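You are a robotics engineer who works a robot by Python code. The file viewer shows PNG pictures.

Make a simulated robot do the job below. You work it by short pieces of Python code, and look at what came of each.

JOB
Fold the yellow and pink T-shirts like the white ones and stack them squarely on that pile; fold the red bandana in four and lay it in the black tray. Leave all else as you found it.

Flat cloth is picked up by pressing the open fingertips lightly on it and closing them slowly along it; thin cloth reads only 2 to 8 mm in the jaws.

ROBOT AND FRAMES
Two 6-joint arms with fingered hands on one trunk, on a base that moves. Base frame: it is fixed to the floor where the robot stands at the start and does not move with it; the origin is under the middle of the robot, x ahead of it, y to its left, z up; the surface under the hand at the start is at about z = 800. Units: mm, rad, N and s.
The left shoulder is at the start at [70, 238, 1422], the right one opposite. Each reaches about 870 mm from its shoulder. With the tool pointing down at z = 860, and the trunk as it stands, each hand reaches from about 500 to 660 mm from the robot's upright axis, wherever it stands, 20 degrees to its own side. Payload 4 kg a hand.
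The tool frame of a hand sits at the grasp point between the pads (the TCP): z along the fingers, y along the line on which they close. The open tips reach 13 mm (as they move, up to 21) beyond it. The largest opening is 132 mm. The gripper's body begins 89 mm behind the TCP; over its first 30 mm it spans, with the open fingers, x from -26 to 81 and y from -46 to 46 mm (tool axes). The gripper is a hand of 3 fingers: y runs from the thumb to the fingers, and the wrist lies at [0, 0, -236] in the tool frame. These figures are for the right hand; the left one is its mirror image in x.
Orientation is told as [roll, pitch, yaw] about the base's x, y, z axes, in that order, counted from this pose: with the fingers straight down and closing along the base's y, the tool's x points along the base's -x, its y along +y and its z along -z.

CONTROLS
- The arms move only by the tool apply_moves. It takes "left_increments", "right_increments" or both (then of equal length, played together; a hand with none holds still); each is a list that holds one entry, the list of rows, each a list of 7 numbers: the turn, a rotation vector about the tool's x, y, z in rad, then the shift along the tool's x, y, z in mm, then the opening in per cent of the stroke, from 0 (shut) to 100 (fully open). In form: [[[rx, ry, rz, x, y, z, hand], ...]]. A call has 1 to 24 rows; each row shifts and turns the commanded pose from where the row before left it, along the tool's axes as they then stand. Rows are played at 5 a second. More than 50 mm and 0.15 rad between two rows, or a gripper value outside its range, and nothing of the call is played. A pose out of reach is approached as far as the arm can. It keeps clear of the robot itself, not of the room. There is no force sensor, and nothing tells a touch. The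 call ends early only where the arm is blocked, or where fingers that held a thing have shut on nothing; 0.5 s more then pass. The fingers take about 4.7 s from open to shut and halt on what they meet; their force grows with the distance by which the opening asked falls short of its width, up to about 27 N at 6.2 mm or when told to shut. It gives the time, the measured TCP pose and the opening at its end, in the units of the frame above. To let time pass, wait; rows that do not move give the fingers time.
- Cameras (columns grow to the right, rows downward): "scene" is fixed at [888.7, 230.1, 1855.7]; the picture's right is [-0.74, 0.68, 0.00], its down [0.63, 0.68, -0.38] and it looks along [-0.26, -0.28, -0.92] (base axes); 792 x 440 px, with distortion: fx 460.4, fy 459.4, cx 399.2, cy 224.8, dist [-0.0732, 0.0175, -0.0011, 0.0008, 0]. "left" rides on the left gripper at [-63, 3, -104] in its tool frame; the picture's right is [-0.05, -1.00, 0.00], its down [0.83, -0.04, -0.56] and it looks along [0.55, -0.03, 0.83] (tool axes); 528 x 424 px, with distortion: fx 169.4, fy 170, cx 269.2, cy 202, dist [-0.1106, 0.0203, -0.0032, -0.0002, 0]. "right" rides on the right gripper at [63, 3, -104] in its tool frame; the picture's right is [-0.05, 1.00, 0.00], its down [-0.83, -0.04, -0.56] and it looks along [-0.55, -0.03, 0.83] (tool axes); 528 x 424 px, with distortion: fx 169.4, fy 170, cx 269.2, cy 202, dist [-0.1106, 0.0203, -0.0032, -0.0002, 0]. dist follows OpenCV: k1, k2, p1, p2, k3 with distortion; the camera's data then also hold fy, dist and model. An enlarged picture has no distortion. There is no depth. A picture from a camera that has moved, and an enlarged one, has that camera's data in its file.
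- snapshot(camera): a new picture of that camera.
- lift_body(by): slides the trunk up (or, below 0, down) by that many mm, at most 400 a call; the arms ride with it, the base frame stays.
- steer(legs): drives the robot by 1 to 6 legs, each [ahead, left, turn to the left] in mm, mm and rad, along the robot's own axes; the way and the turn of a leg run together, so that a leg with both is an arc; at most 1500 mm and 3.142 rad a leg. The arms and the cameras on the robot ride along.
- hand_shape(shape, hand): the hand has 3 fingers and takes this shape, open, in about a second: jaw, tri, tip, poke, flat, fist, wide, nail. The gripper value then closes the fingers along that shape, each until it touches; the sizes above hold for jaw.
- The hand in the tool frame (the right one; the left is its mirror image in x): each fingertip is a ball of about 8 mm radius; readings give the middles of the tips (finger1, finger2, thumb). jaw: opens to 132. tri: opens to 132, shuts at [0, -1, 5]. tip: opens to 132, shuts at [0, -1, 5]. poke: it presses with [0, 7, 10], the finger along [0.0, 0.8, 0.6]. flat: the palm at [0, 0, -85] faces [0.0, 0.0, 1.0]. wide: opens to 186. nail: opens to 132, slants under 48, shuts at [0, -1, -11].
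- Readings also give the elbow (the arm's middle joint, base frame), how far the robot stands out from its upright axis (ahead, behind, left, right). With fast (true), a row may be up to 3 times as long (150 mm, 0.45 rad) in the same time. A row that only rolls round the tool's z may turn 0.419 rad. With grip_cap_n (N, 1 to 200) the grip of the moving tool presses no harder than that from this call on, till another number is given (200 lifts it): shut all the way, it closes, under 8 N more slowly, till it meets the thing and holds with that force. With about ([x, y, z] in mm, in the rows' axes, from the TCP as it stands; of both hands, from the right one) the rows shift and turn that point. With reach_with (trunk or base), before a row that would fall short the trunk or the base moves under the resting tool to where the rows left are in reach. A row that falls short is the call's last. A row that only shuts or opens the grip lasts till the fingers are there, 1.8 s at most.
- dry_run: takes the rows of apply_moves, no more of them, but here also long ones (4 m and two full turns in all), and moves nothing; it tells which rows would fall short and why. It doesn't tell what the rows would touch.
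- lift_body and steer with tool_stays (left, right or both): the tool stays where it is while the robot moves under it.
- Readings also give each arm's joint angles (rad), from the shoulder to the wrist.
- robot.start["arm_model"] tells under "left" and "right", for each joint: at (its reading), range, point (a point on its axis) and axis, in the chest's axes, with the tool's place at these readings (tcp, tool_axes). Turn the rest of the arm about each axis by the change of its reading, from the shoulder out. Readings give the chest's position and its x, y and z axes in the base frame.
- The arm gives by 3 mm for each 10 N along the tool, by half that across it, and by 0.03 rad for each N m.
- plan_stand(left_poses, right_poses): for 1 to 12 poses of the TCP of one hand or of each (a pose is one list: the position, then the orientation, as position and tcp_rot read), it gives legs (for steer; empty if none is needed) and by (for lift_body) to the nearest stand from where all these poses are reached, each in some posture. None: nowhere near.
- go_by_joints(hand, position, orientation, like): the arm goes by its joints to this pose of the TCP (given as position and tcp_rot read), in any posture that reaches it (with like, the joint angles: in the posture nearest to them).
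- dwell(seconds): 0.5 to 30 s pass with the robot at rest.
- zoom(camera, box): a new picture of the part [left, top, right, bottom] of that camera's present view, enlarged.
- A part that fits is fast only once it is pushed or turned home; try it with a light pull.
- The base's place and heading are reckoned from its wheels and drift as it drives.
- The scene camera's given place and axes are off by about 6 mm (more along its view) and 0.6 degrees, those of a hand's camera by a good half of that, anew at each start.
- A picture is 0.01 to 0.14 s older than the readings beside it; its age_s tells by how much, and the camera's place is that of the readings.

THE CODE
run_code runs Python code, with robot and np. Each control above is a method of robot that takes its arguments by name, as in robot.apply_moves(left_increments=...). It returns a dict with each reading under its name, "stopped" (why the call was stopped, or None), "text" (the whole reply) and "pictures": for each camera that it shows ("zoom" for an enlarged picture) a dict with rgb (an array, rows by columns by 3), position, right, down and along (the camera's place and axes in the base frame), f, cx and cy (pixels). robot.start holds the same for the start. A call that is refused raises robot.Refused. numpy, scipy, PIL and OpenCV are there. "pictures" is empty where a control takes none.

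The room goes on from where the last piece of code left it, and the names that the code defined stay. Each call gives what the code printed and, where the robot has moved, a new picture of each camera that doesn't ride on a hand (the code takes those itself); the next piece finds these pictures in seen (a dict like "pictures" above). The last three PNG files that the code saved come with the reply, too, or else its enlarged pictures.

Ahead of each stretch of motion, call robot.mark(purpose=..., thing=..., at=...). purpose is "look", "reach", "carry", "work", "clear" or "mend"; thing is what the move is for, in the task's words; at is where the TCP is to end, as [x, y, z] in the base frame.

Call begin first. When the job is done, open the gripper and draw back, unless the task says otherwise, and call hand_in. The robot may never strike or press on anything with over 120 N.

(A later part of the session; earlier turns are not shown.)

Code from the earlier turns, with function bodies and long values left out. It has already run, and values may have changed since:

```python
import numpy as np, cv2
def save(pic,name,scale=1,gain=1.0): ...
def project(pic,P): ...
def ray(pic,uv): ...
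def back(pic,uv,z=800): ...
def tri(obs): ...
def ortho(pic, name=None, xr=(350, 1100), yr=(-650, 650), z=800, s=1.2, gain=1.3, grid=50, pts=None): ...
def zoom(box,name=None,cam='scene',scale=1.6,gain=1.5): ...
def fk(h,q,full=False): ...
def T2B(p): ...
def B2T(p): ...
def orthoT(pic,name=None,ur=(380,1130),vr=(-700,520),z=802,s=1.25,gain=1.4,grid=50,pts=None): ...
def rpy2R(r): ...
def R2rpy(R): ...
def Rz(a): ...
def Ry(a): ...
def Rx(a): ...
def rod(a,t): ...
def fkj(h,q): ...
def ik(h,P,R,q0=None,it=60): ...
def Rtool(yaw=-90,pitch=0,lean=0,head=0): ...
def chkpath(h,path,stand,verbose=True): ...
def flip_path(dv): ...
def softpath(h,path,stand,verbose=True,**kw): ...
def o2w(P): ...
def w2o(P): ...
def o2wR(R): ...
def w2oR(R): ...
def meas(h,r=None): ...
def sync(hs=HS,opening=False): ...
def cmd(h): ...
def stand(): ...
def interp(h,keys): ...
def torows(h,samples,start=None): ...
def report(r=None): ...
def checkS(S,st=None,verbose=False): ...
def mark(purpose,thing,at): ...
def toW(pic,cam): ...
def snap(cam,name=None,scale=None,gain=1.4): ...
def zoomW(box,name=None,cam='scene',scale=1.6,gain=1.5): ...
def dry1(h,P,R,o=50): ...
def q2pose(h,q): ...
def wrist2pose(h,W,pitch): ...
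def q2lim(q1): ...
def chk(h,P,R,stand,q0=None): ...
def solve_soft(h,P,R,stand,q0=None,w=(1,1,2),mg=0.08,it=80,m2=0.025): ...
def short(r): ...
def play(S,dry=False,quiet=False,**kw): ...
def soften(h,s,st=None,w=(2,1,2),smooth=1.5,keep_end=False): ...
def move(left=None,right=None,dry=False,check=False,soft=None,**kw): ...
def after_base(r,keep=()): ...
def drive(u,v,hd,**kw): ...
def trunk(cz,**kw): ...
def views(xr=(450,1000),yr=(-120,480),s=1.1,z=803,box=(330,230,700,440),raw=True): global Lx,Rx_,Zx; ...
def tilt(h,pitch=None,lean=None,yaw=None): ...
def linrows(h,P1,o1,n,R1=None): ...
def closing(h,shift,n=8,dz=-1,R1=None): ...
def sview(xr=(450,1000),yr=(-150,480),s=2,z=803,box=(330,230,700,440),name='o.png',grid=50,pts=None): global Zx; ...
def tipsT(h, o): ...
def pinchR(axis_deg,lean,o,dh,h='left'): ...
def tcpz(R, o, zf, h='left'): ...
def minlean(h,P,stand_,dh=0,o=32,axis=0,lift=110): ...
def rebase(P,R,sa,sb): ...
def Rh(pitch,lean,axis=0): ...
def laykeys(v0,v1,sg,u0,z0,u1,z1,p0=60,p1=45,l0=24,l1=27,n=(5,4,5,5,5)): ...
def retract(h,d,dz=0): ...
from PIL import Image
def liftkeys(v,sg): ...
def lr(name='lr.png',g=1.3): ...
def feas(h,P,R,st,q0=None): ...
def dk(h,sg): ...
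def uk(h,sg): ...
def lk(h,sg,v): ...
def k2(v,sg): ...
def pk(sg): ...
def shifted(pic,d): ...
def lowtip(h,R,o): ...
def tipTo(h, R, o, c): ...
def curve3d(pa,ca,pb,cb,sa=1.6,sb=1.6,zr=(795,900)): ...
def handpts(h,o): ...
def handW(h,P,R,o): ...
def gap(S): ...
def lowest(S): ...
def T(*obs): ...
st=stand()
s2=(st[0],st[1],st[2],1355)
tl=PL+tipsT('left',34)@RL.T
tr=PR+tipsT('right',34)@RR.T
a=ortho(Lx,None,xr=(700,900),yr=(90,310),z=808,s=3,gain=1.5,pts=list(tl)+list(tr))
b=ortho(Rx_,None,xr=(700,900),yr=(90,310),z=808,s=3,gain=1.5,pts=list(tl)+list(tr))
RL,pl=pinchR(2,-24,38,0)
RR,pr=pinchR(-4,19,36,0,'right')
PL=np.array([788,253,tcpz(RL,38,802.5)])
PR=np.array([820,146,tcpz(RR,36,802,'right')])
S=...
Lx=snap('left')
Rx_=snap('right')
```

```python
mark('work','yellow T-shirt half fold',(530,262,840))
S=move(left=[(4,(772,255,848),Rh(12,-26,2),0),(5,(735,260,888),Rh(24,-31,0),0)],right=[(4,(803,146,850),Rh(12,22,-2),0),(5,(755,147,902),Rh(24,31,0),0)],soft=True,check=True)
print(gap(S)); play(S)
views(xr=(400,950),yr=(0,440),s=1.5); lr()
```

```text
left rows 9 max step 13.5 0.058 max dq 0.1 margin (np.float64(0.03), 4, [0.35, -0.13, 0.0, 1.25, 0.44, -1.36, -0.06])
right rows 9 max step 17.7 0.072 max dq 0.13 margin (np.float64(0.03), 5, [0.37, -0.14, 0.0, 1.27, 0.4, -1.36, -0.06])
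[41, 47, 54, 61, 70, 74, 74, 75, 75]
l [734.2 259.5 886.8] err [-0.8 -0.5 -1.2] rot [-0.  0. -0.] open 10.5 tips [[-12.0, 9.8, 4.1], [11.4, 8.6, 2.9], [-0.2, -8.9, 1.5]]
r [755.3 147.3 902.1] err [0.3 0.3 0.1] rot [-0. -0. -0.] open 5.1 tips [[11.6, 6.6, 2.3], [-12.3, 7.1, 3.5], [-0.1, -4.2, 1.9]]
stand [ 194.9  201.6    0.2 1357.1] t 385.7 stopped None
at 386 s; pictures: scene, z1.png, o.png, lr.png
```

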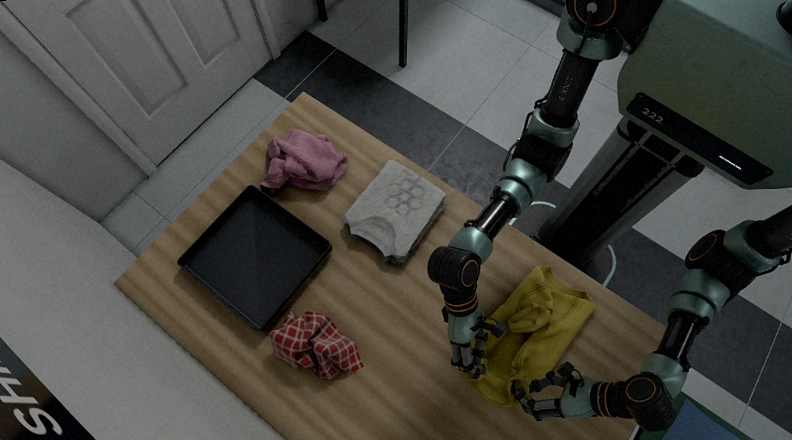

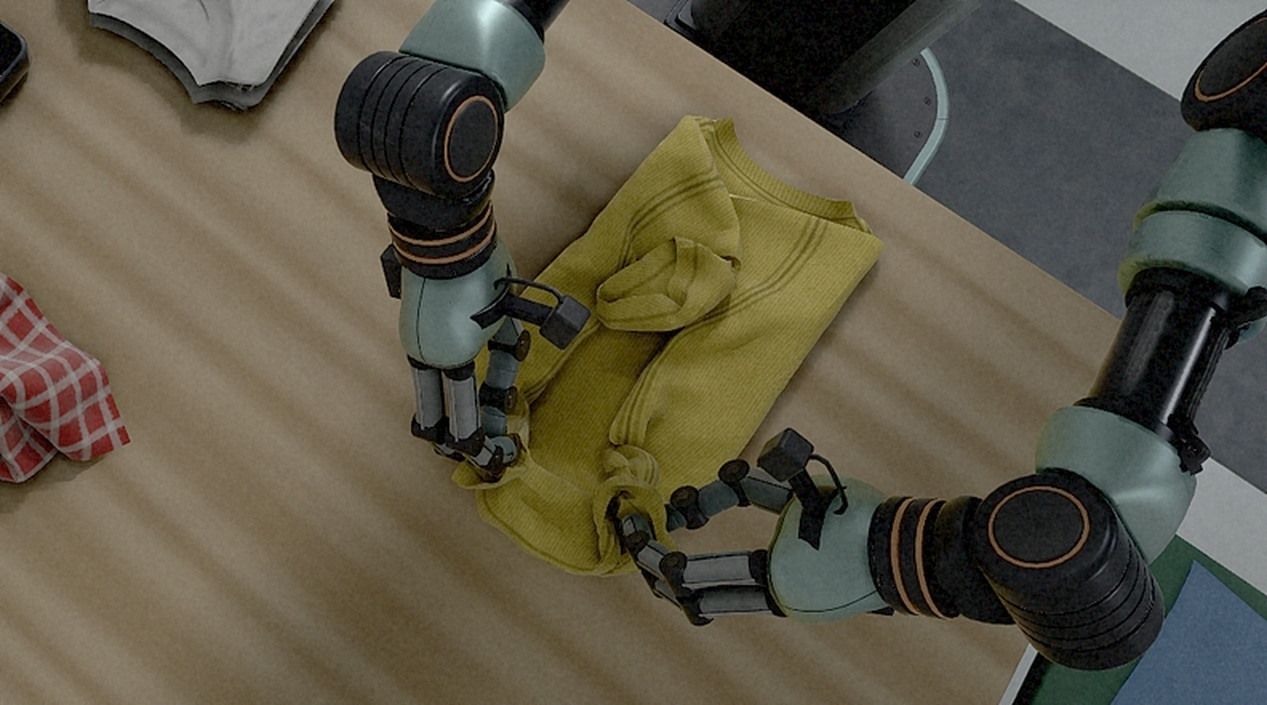

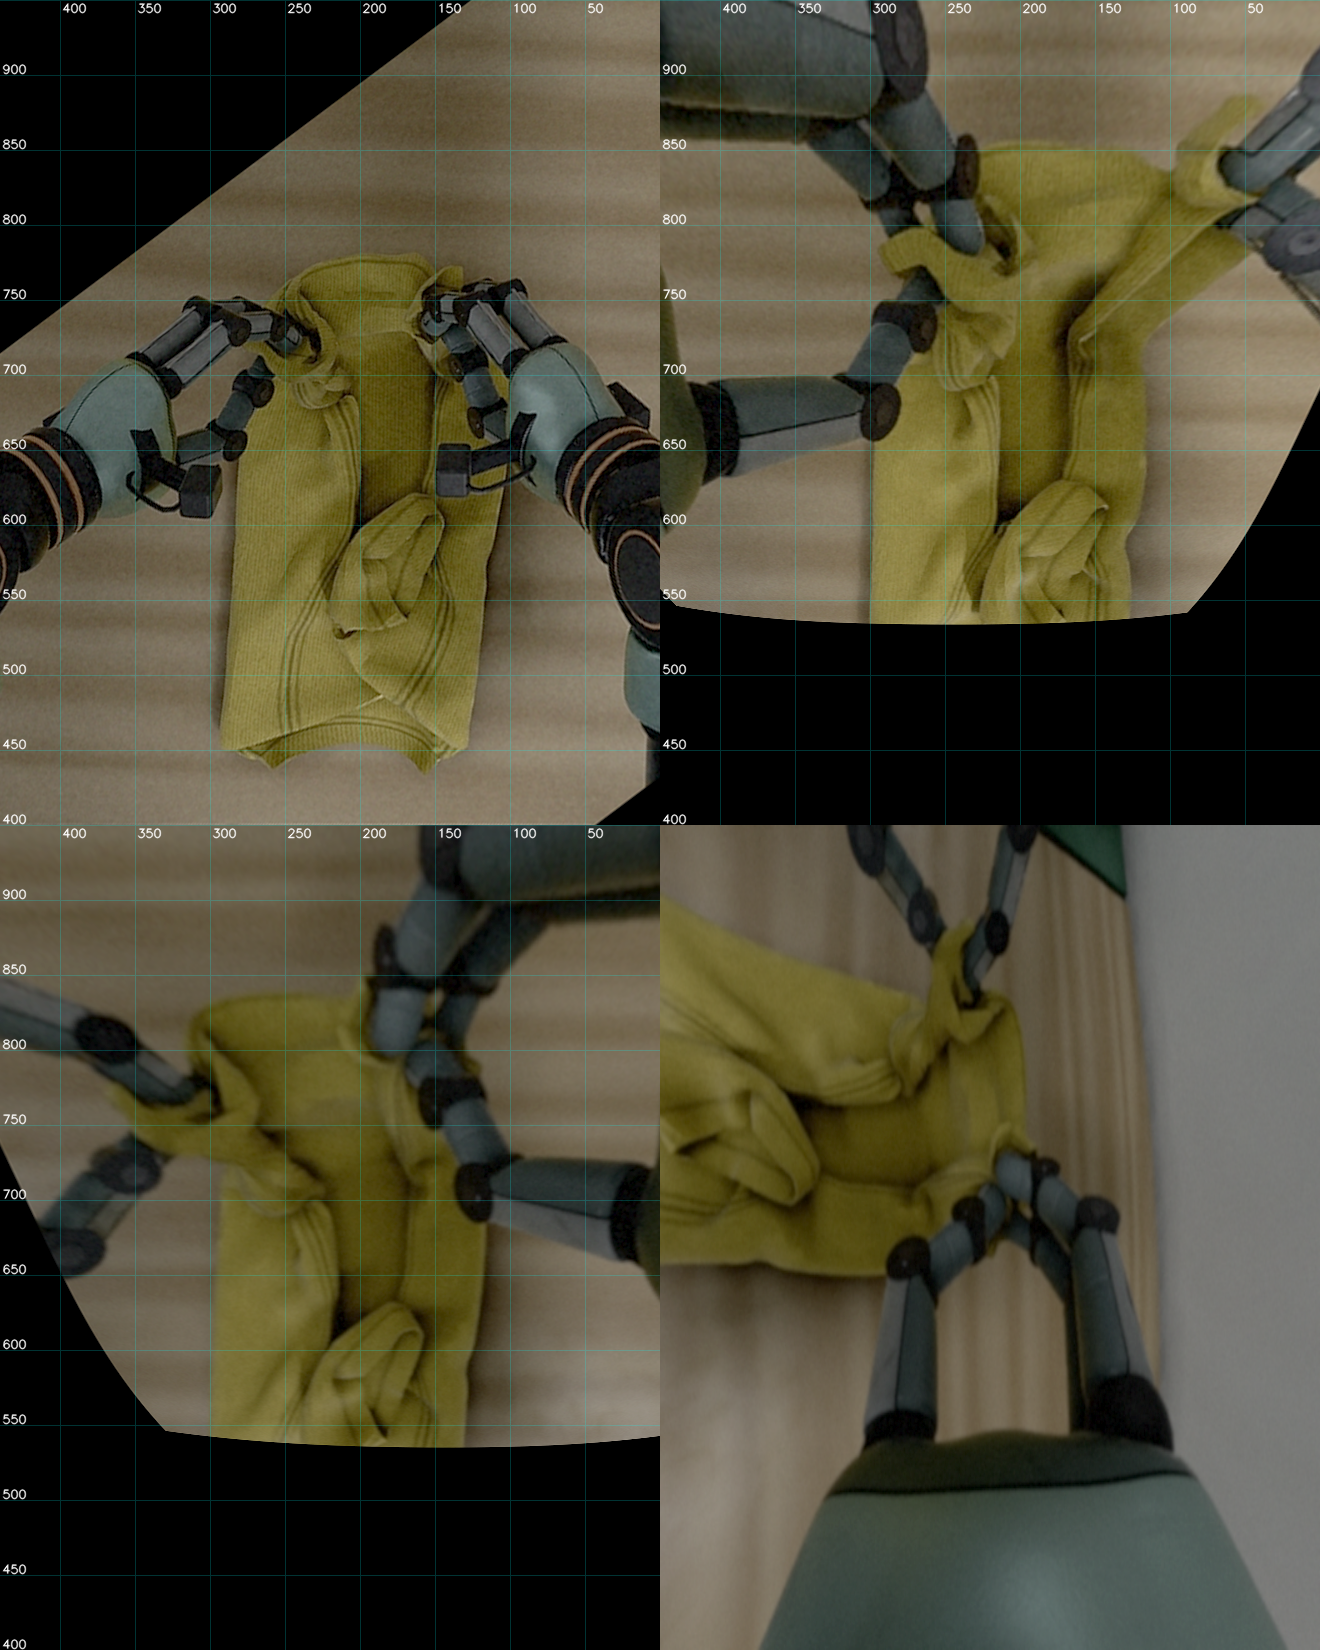

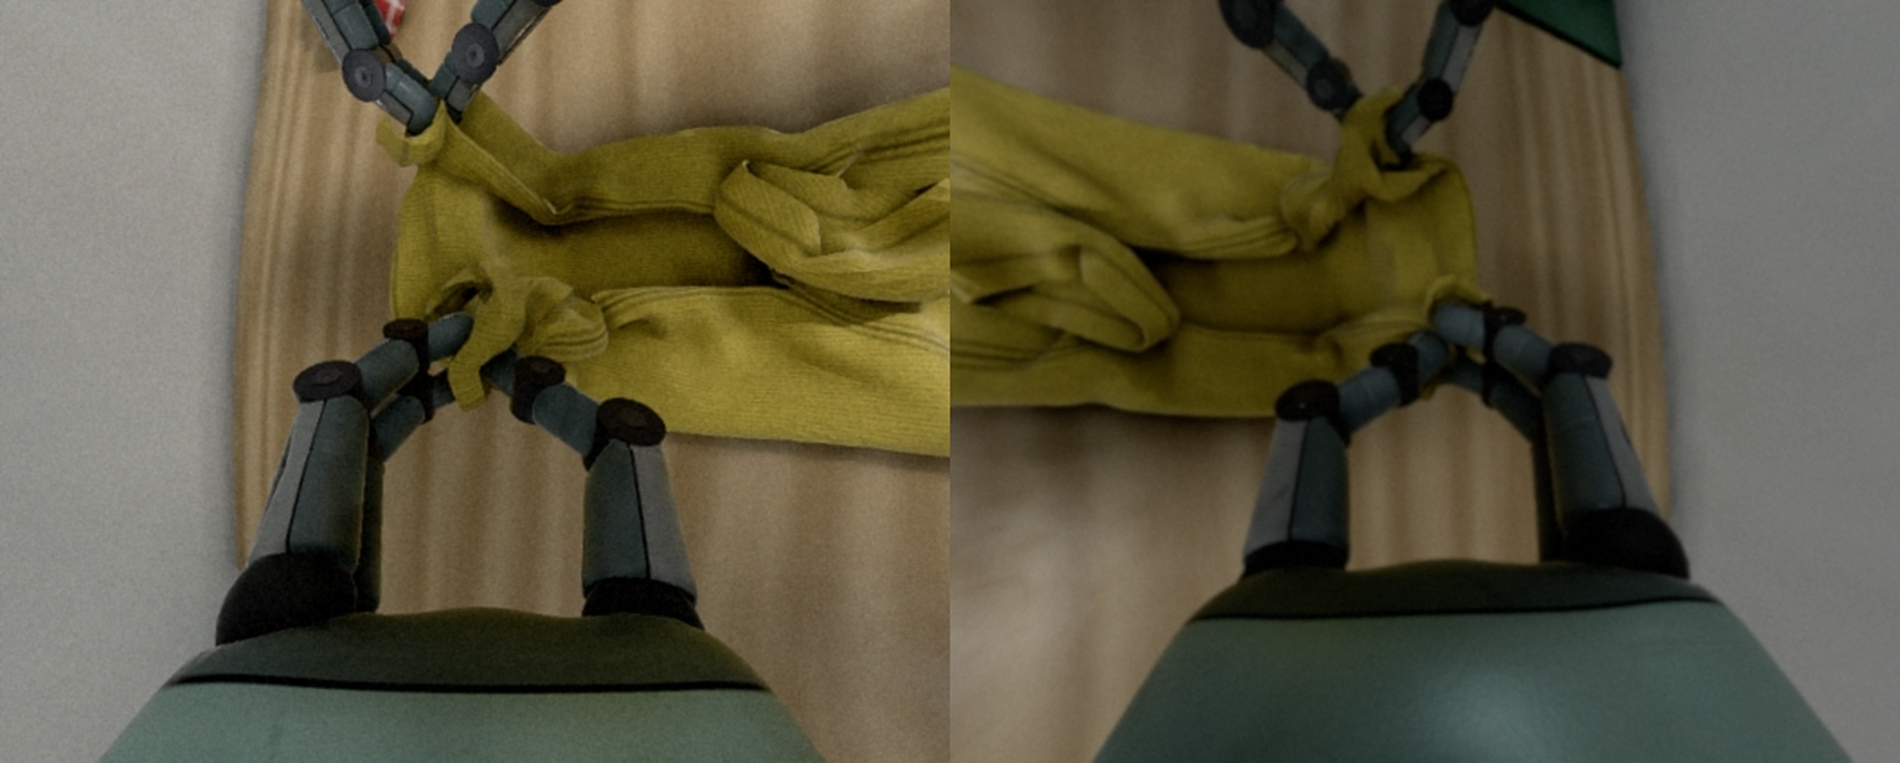

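```python
S=move(left=[(7,(700,286,912),Rh(34,-31,0),0)],right=[(7,(712,138,940),Rh(34,33,0),0)],soft=True,check=True)
print(gap(S)); play(S)
drive(88,210,0)
views(xr=(400,950),yr=(0,440),s=1.5); lr()
```

```text
left rows 7 max step 9.4 0.036 max dq 0.06 margin (np.float64(0.03), 1, [0.1, -0.13, 0.0, 1.64, 0.5, -1.34, -0.18])
right rows 7 max step 10.9 0.033 max dq 0.06 margin (np.float64(0.03), 2, [0.12, -0.13, 0.0, 1.68, 0.52, -1.36, -0.17])
[78, 83, 89, 96, 102, 107, 110]
l [699.4 285.7 910.9] err [-0.6 -0.3 -1.1] rot [ 0.  0. -0.] open 10.0 tips [[-12.0, 9.8, 4.1], [11.4, 8.2, 4.5], [0.2, -6.8, 0.3]]
r [712.1 139.1 939.9] err [ 0.1  1.1 -0.1] rot [-0.    0.   -0.01] open 5.1 tips [[11.6, 6.6, 2.3], [-12.1, 5.6, 3.2], [-0.1, -4.2, 1.9]]
stand [ 194.9  201.6    0.2 1357.1] t 387.9 stopped None
l [594.1 291.1 910.8] err [0. 0. 0.] rot [0. 0. 0.] open 10.0 tips [[-12.0, 9.8, 4.1], [11.4, 8.2, 4.5], [0.2, -6.8, 0.3]]
r [605.7 144.3 939.5] err [0. 0. 0.] rot [0. 0. 0.] open 5.1 tips [[11.6, 6.6, 2.3], [-12.1, 5.6, 3.2], [-0.1, -4.2, 1.9]]
stand [  83.4  212.1   -0.2 1357.1] t 389.7 stopped None
at 390 s; pictures: scene, z1.png, o.png, lr.png
```

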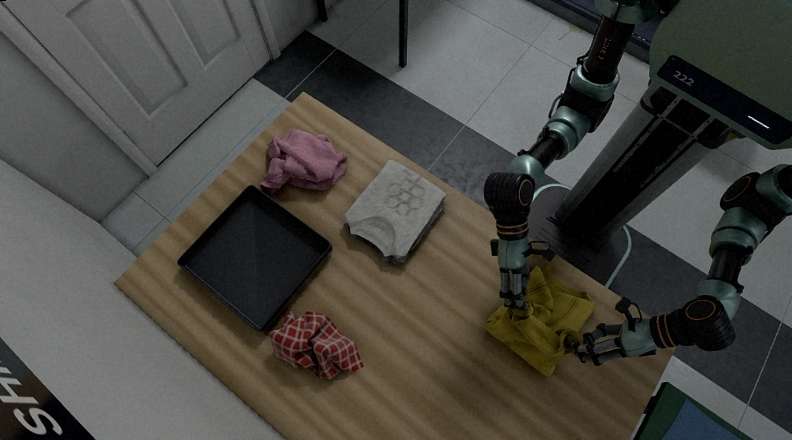

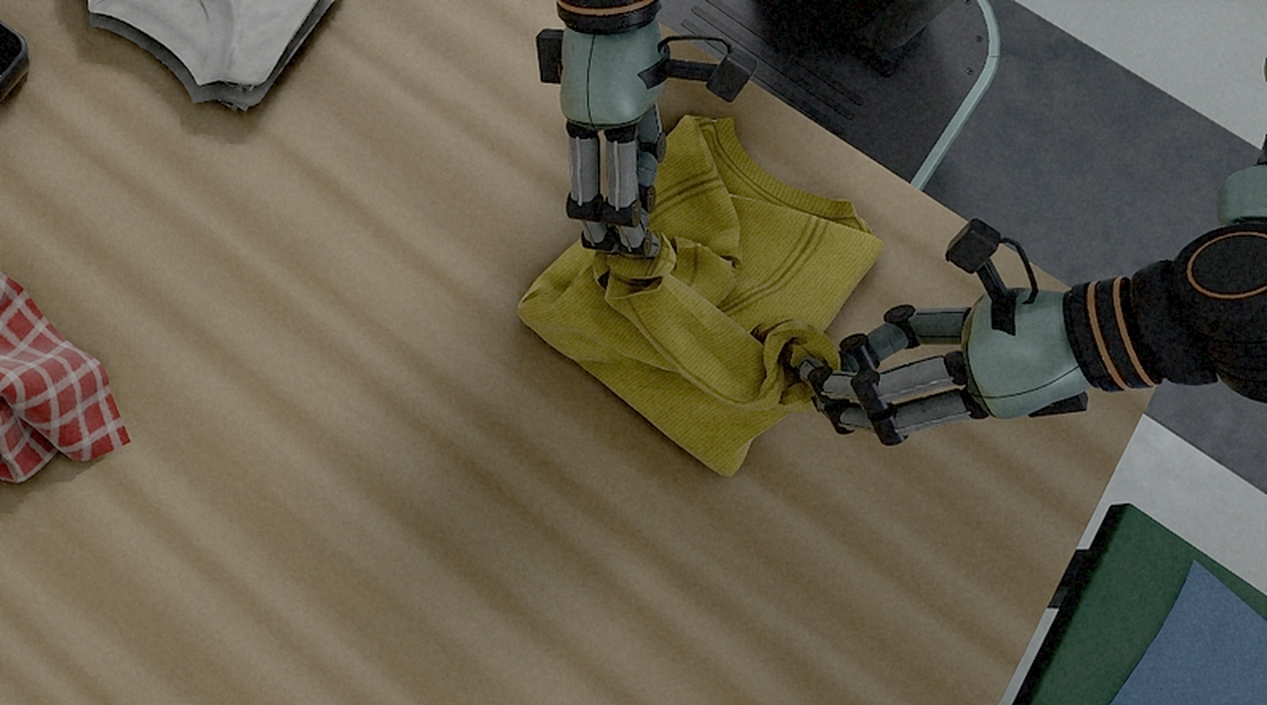

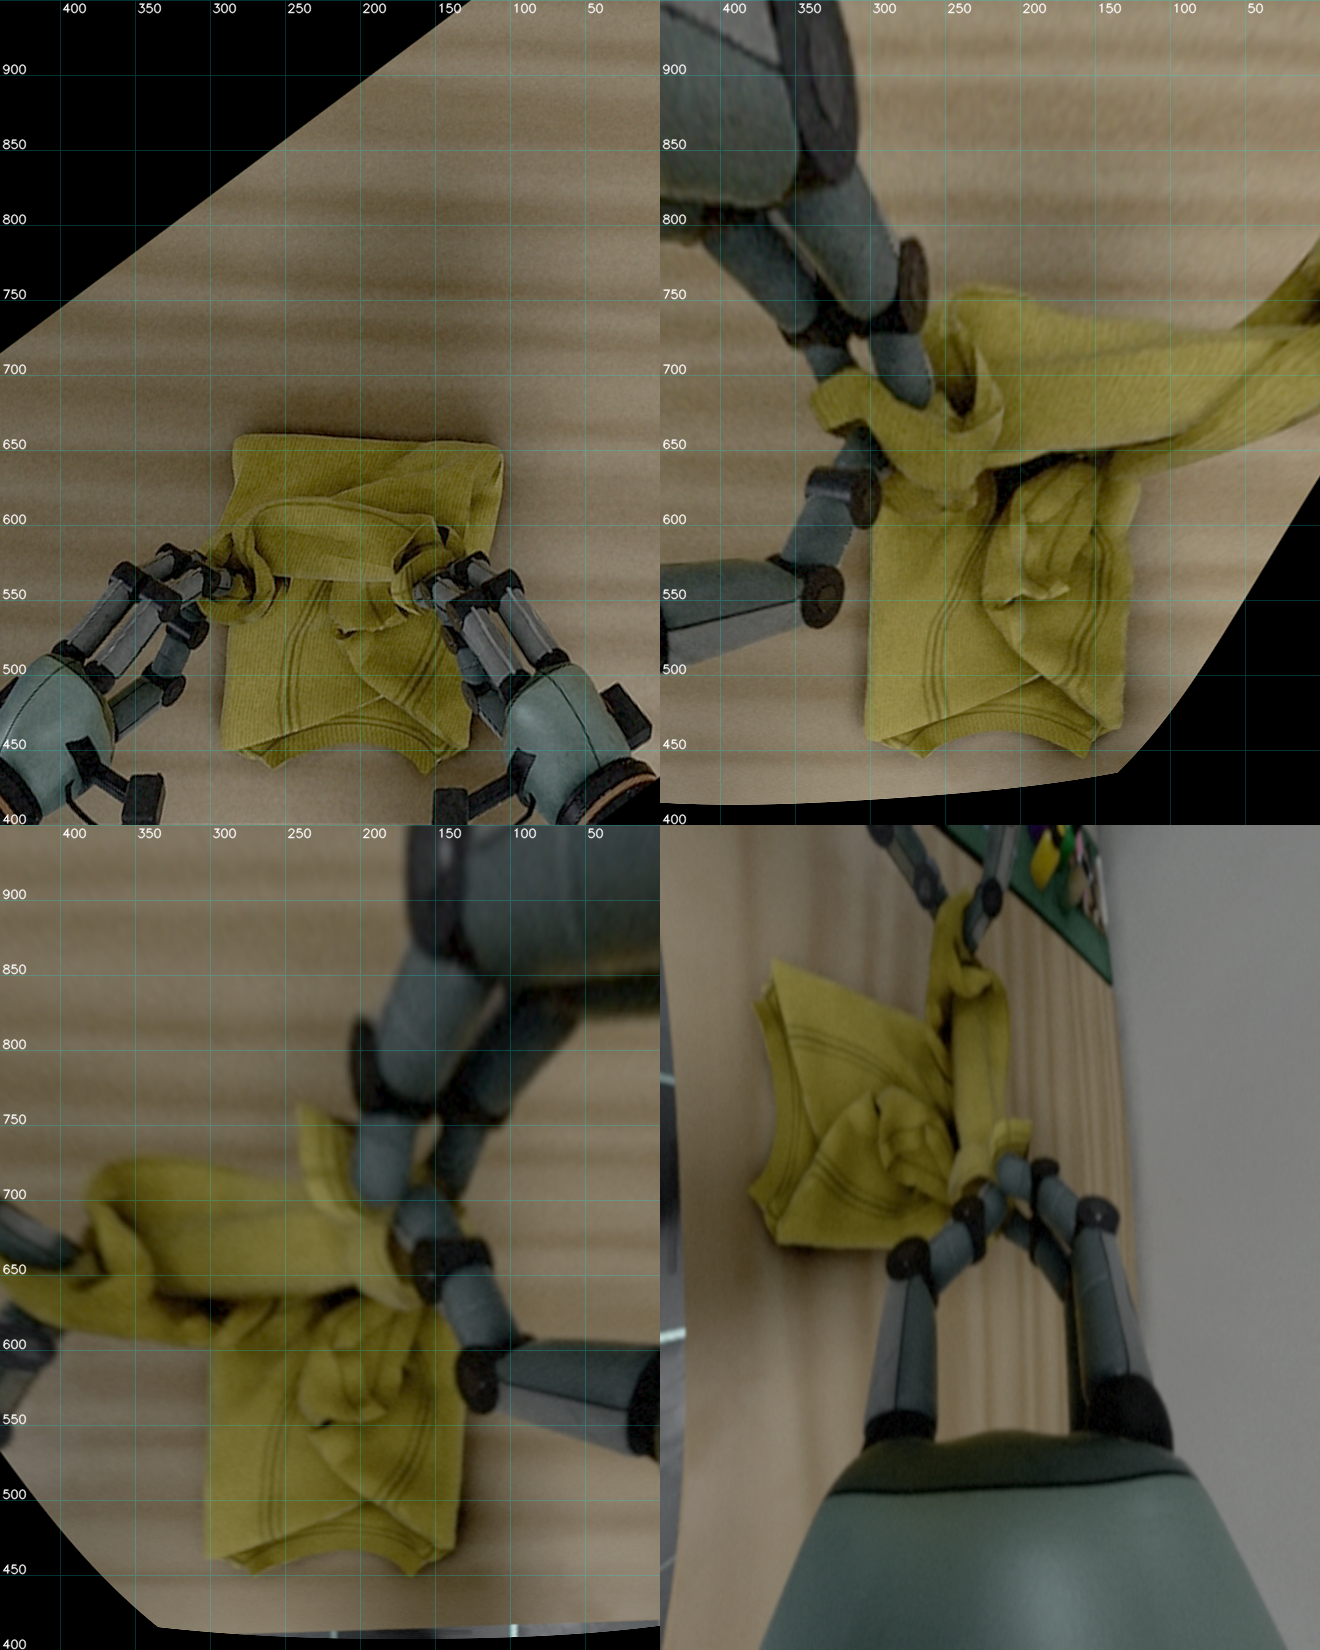

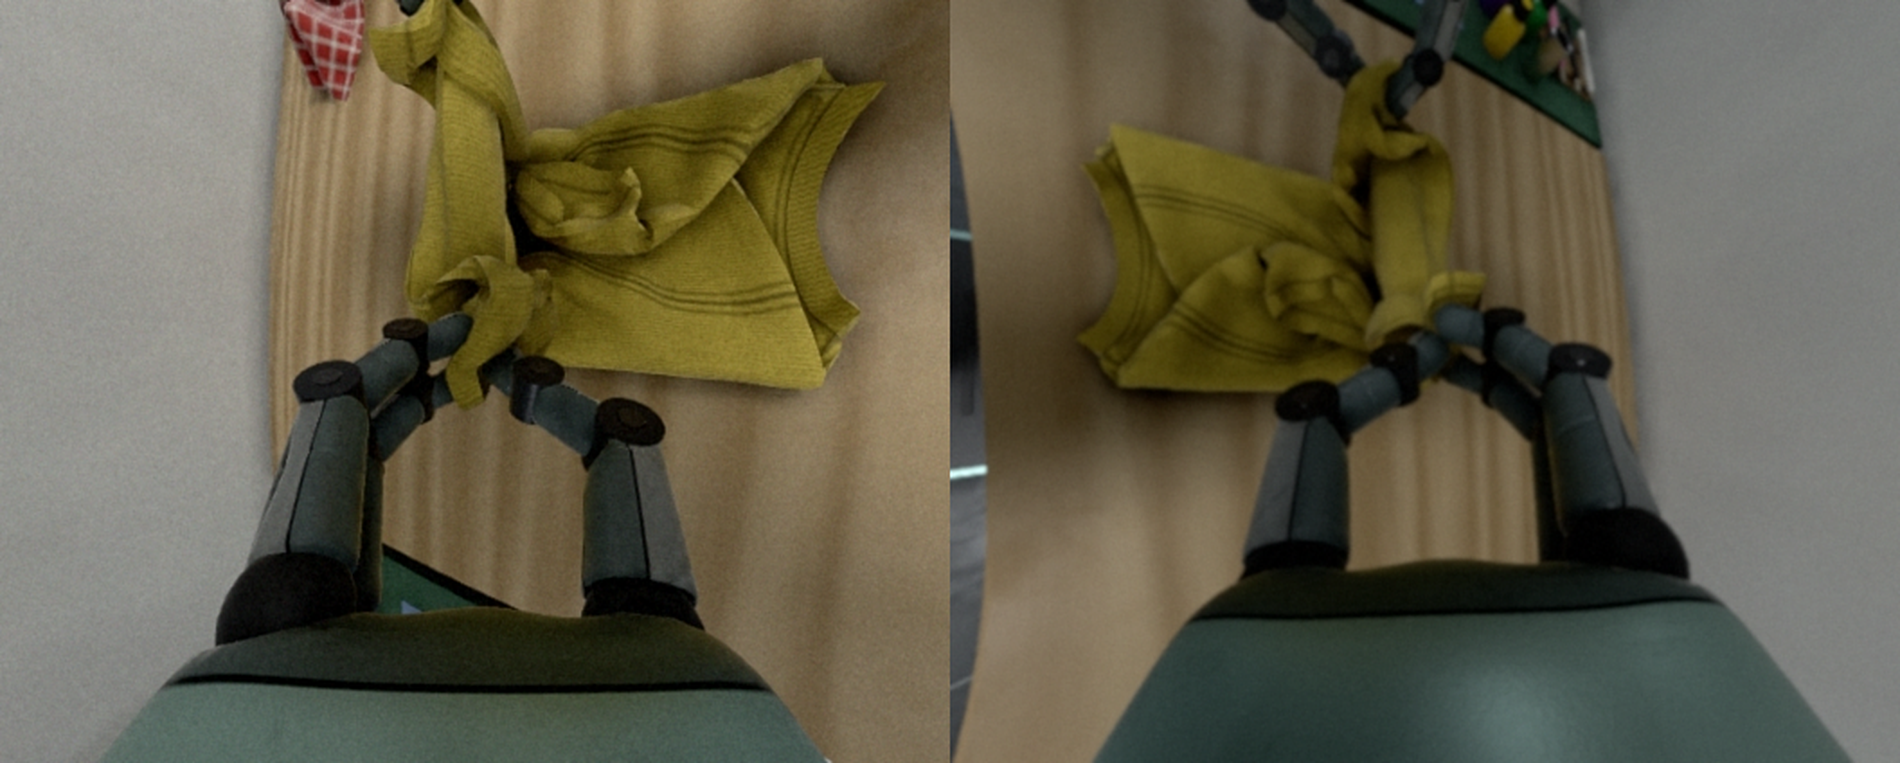

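```python
S=move(left=[(4,(562,289,884),Rh(42,-35,0),0),(5,(541,287,843),Rh(48,-35,0),0)],right=[(4,(555,143,905),Rh(42,37,0),0),(5,(519,146,845),Rh(48,37,0),0)],soft=True,check=True)
print(gap(S),lowest(S)); play(S)
views(xr=(380,750),yr=(40,400),s=1.9,z=815); lr()
```

```text
left rows 9 max step 12.5 0.046 max dq 0.07 margin (np.float64(0.04), 0, [-0.08, -0.12, 0.0, 1.85, 0.5, -1.24, -0.27])
right rows 9 max step 18.3 0.043 max dq 0.08 margin (np.float64(0.04), 0, [-0.03, -0.12, 0.0, 1.85, 0.56, -1.3, -0.25])
[109, 108, 107, 107, 106, 104, 103, 102, 102] {'left': [889, 882, 873, 865, 857, 847, 837, 829, 824], 'right': [916, 908, 897, 887, 874, 860, 845, 833, 825]}
l [540.7 287.  843.4] err [-0.3  0.   0.4] rot [ 0.  0. -0.] open 9.7 tips [[-12.0, 9.8, 4.1], [11.4, 8.2, 4.5], [0.2, -6.8, 0.3]]
r [519.8 146.3 845. ] err [0.8 0.3 0. ] rot [-0.    0.    0.01] open 5.1 tips [[11.6, 6.6, 2.3], [-12.1, 5.6, 3.2], [-0.1, -4.2, 1.9]]
stand [  83.5  212.    -0.2 1357.1] t 392.7 stopped None
at 393 s; pictures: scene, z1.png, o.png, lr.png
```

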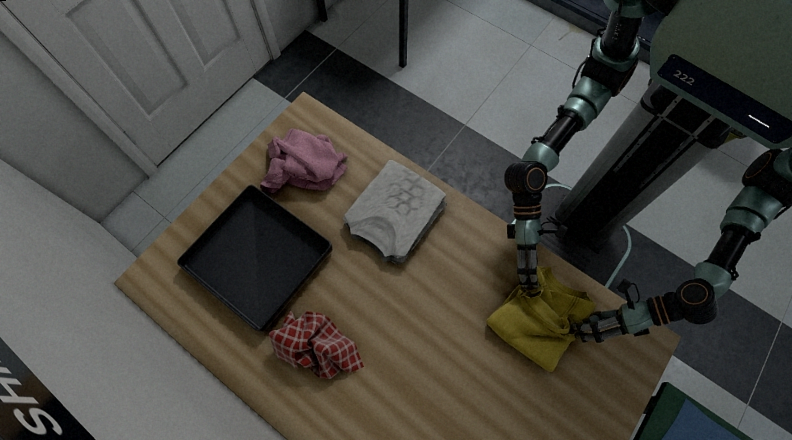

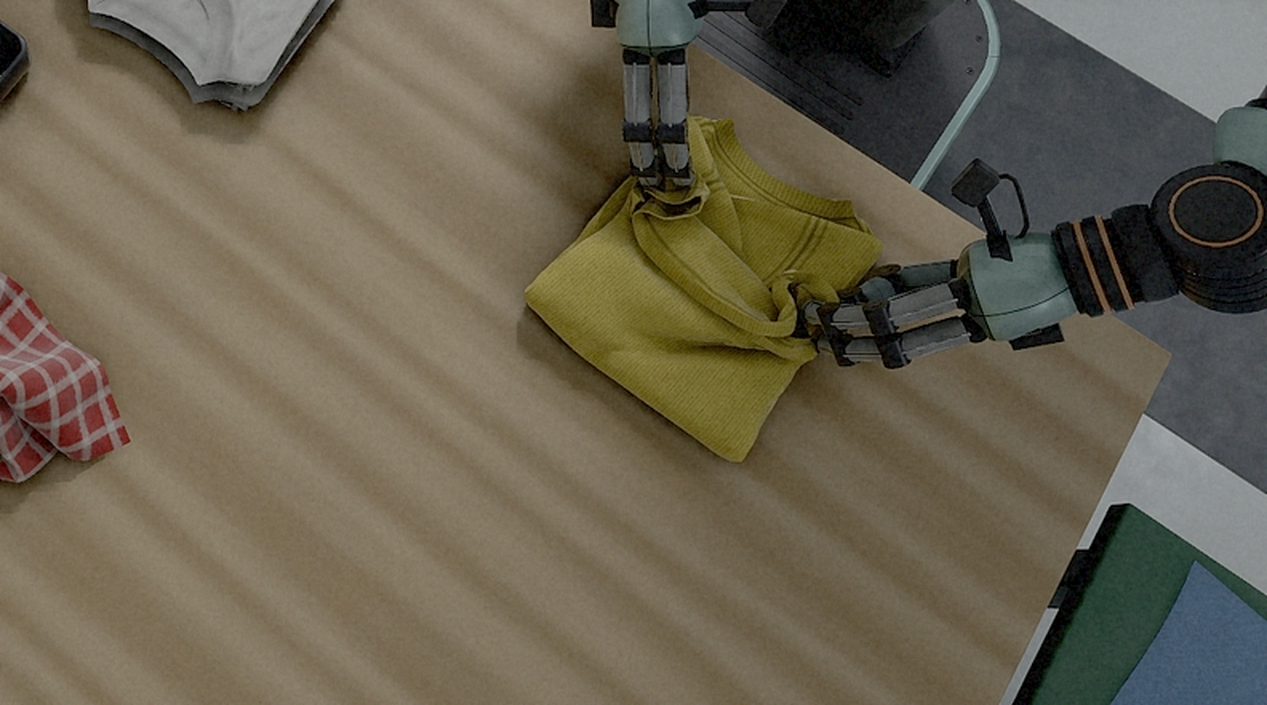

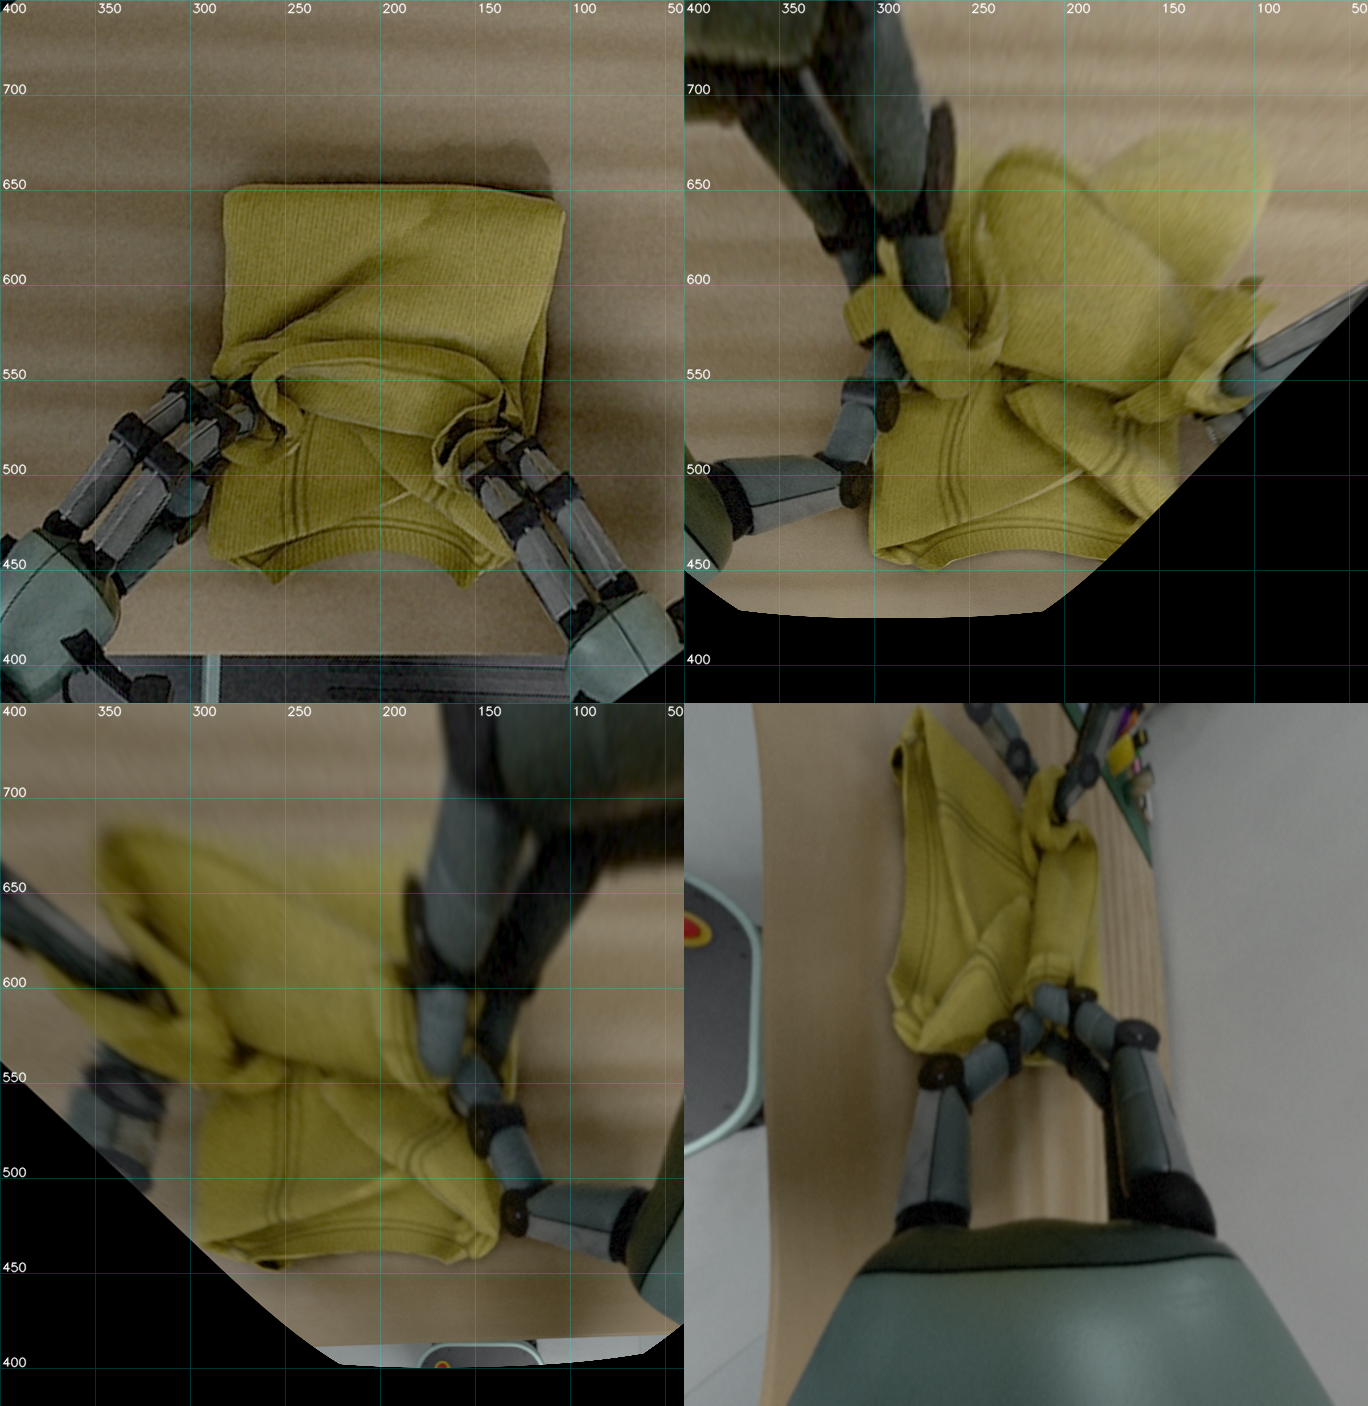

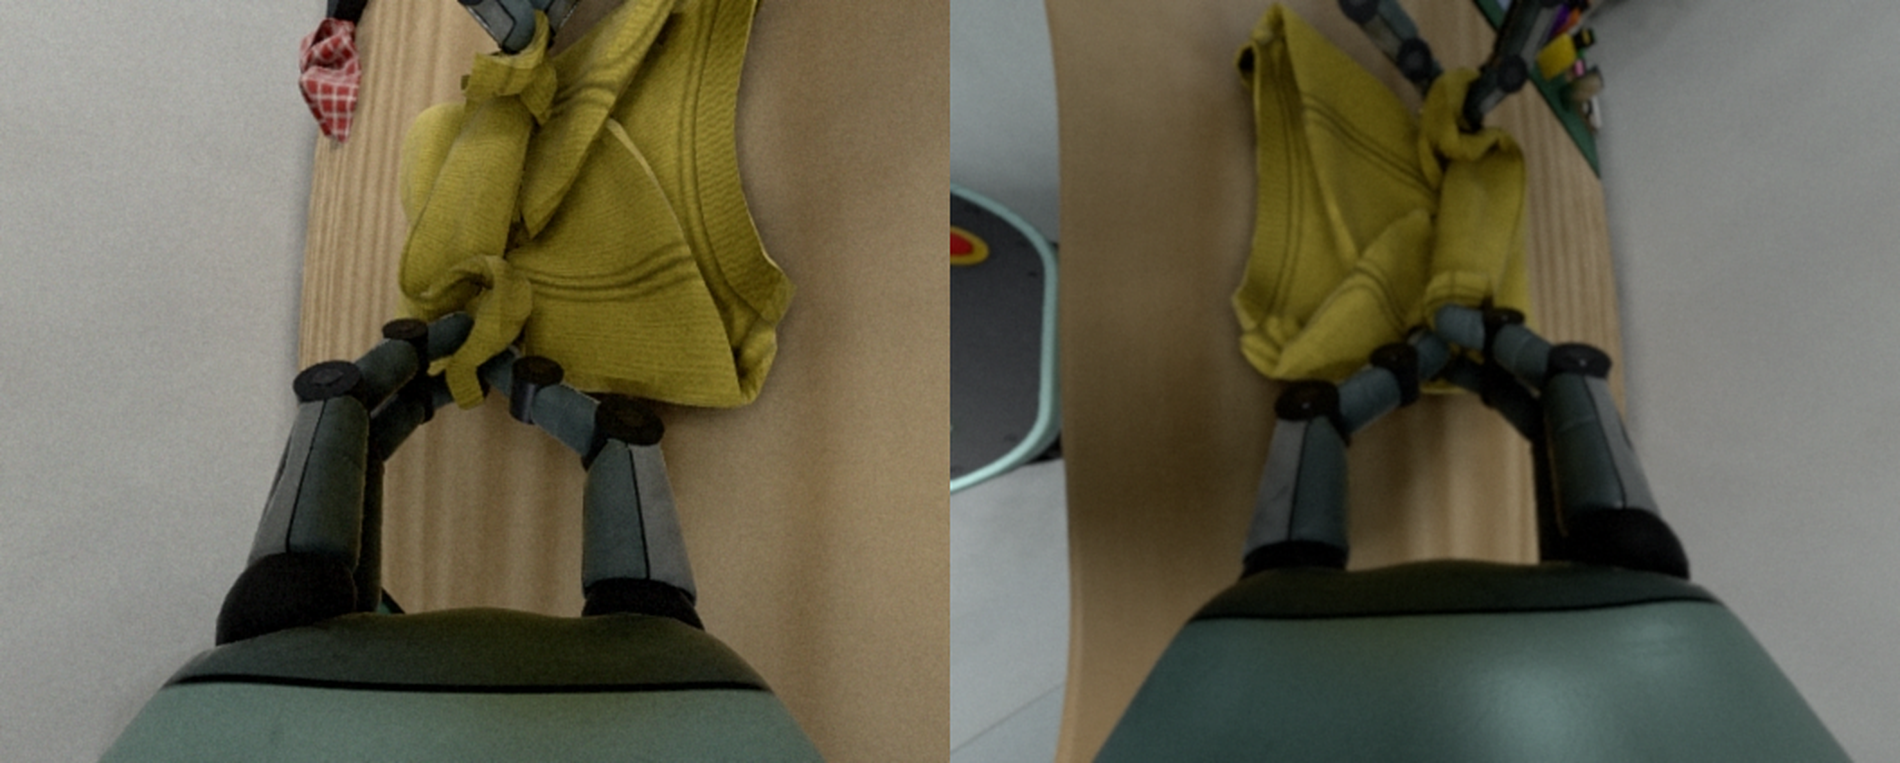

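```python
mark('clear','yellow T-shirt',(530,290,900))
S=move(left=[(4,(535,287,847),None,20),(4,(515,292,868),None,26),(4,(520,295,905),Rh(35,-36,0),30)],right=[(4,(514,146,849),None,18),(4,(496,141,870),None,26),(4,(510,135,905),Rh(35,37,0),30)],soft=True,check=True)
print(gap(S),lowest(S)); play(S)
views(xr=(380,750),yr=(40,400),s=1.9,z=815); lr()
```

```text
left rows 12 max step 11.6 0.077 max dq 0.12 margin (np.float64(0.07), 4, [-0.34, -0.09, 0.0, 1.79, 0.8, -0.85, -0.7])
right rows 12 max step 11.8 0.077 max dq 0.13 margin (np.float64(0.05), 4, [-0.38, -0.11, 0.0, 1.82, 0.84, -0.87, -0.75])
[102, 102, 102, 102, 103, 105, 108, 111, 114, 116, 118, 119] {'left': [824, 823, 821, 820, 823, 827, 832, 838, 847, 860, 871, 878], 'right': [826, 825, 824, 823, 825, 830, 835, 840, 849, 861, 871, 878]}
l [519.1 294.5 905.4] err [-0.9 -0.5  0.4] rot [ 0. -0. -0.] open 38.1 tips [[-12.0, 26.7, 6.7], [11.4, 26.8, 5.6], [1.1, -28.5, 4.0]]
r [510.3 135.3 904.8] err [ 0.3  0.3 -0.2] rot [ 0. -0.  0.] open 39.2 tips [[11.8, 27.0, 5.2], [-11.6, 28.5, 5.2], [0.0, -29.3, 4.9]]
stand [  83.5  212.    -0.2 1357.1] t 395.7 stopped None
at 396 s; pictures: scene, z1.png, o.png, lr.png
```

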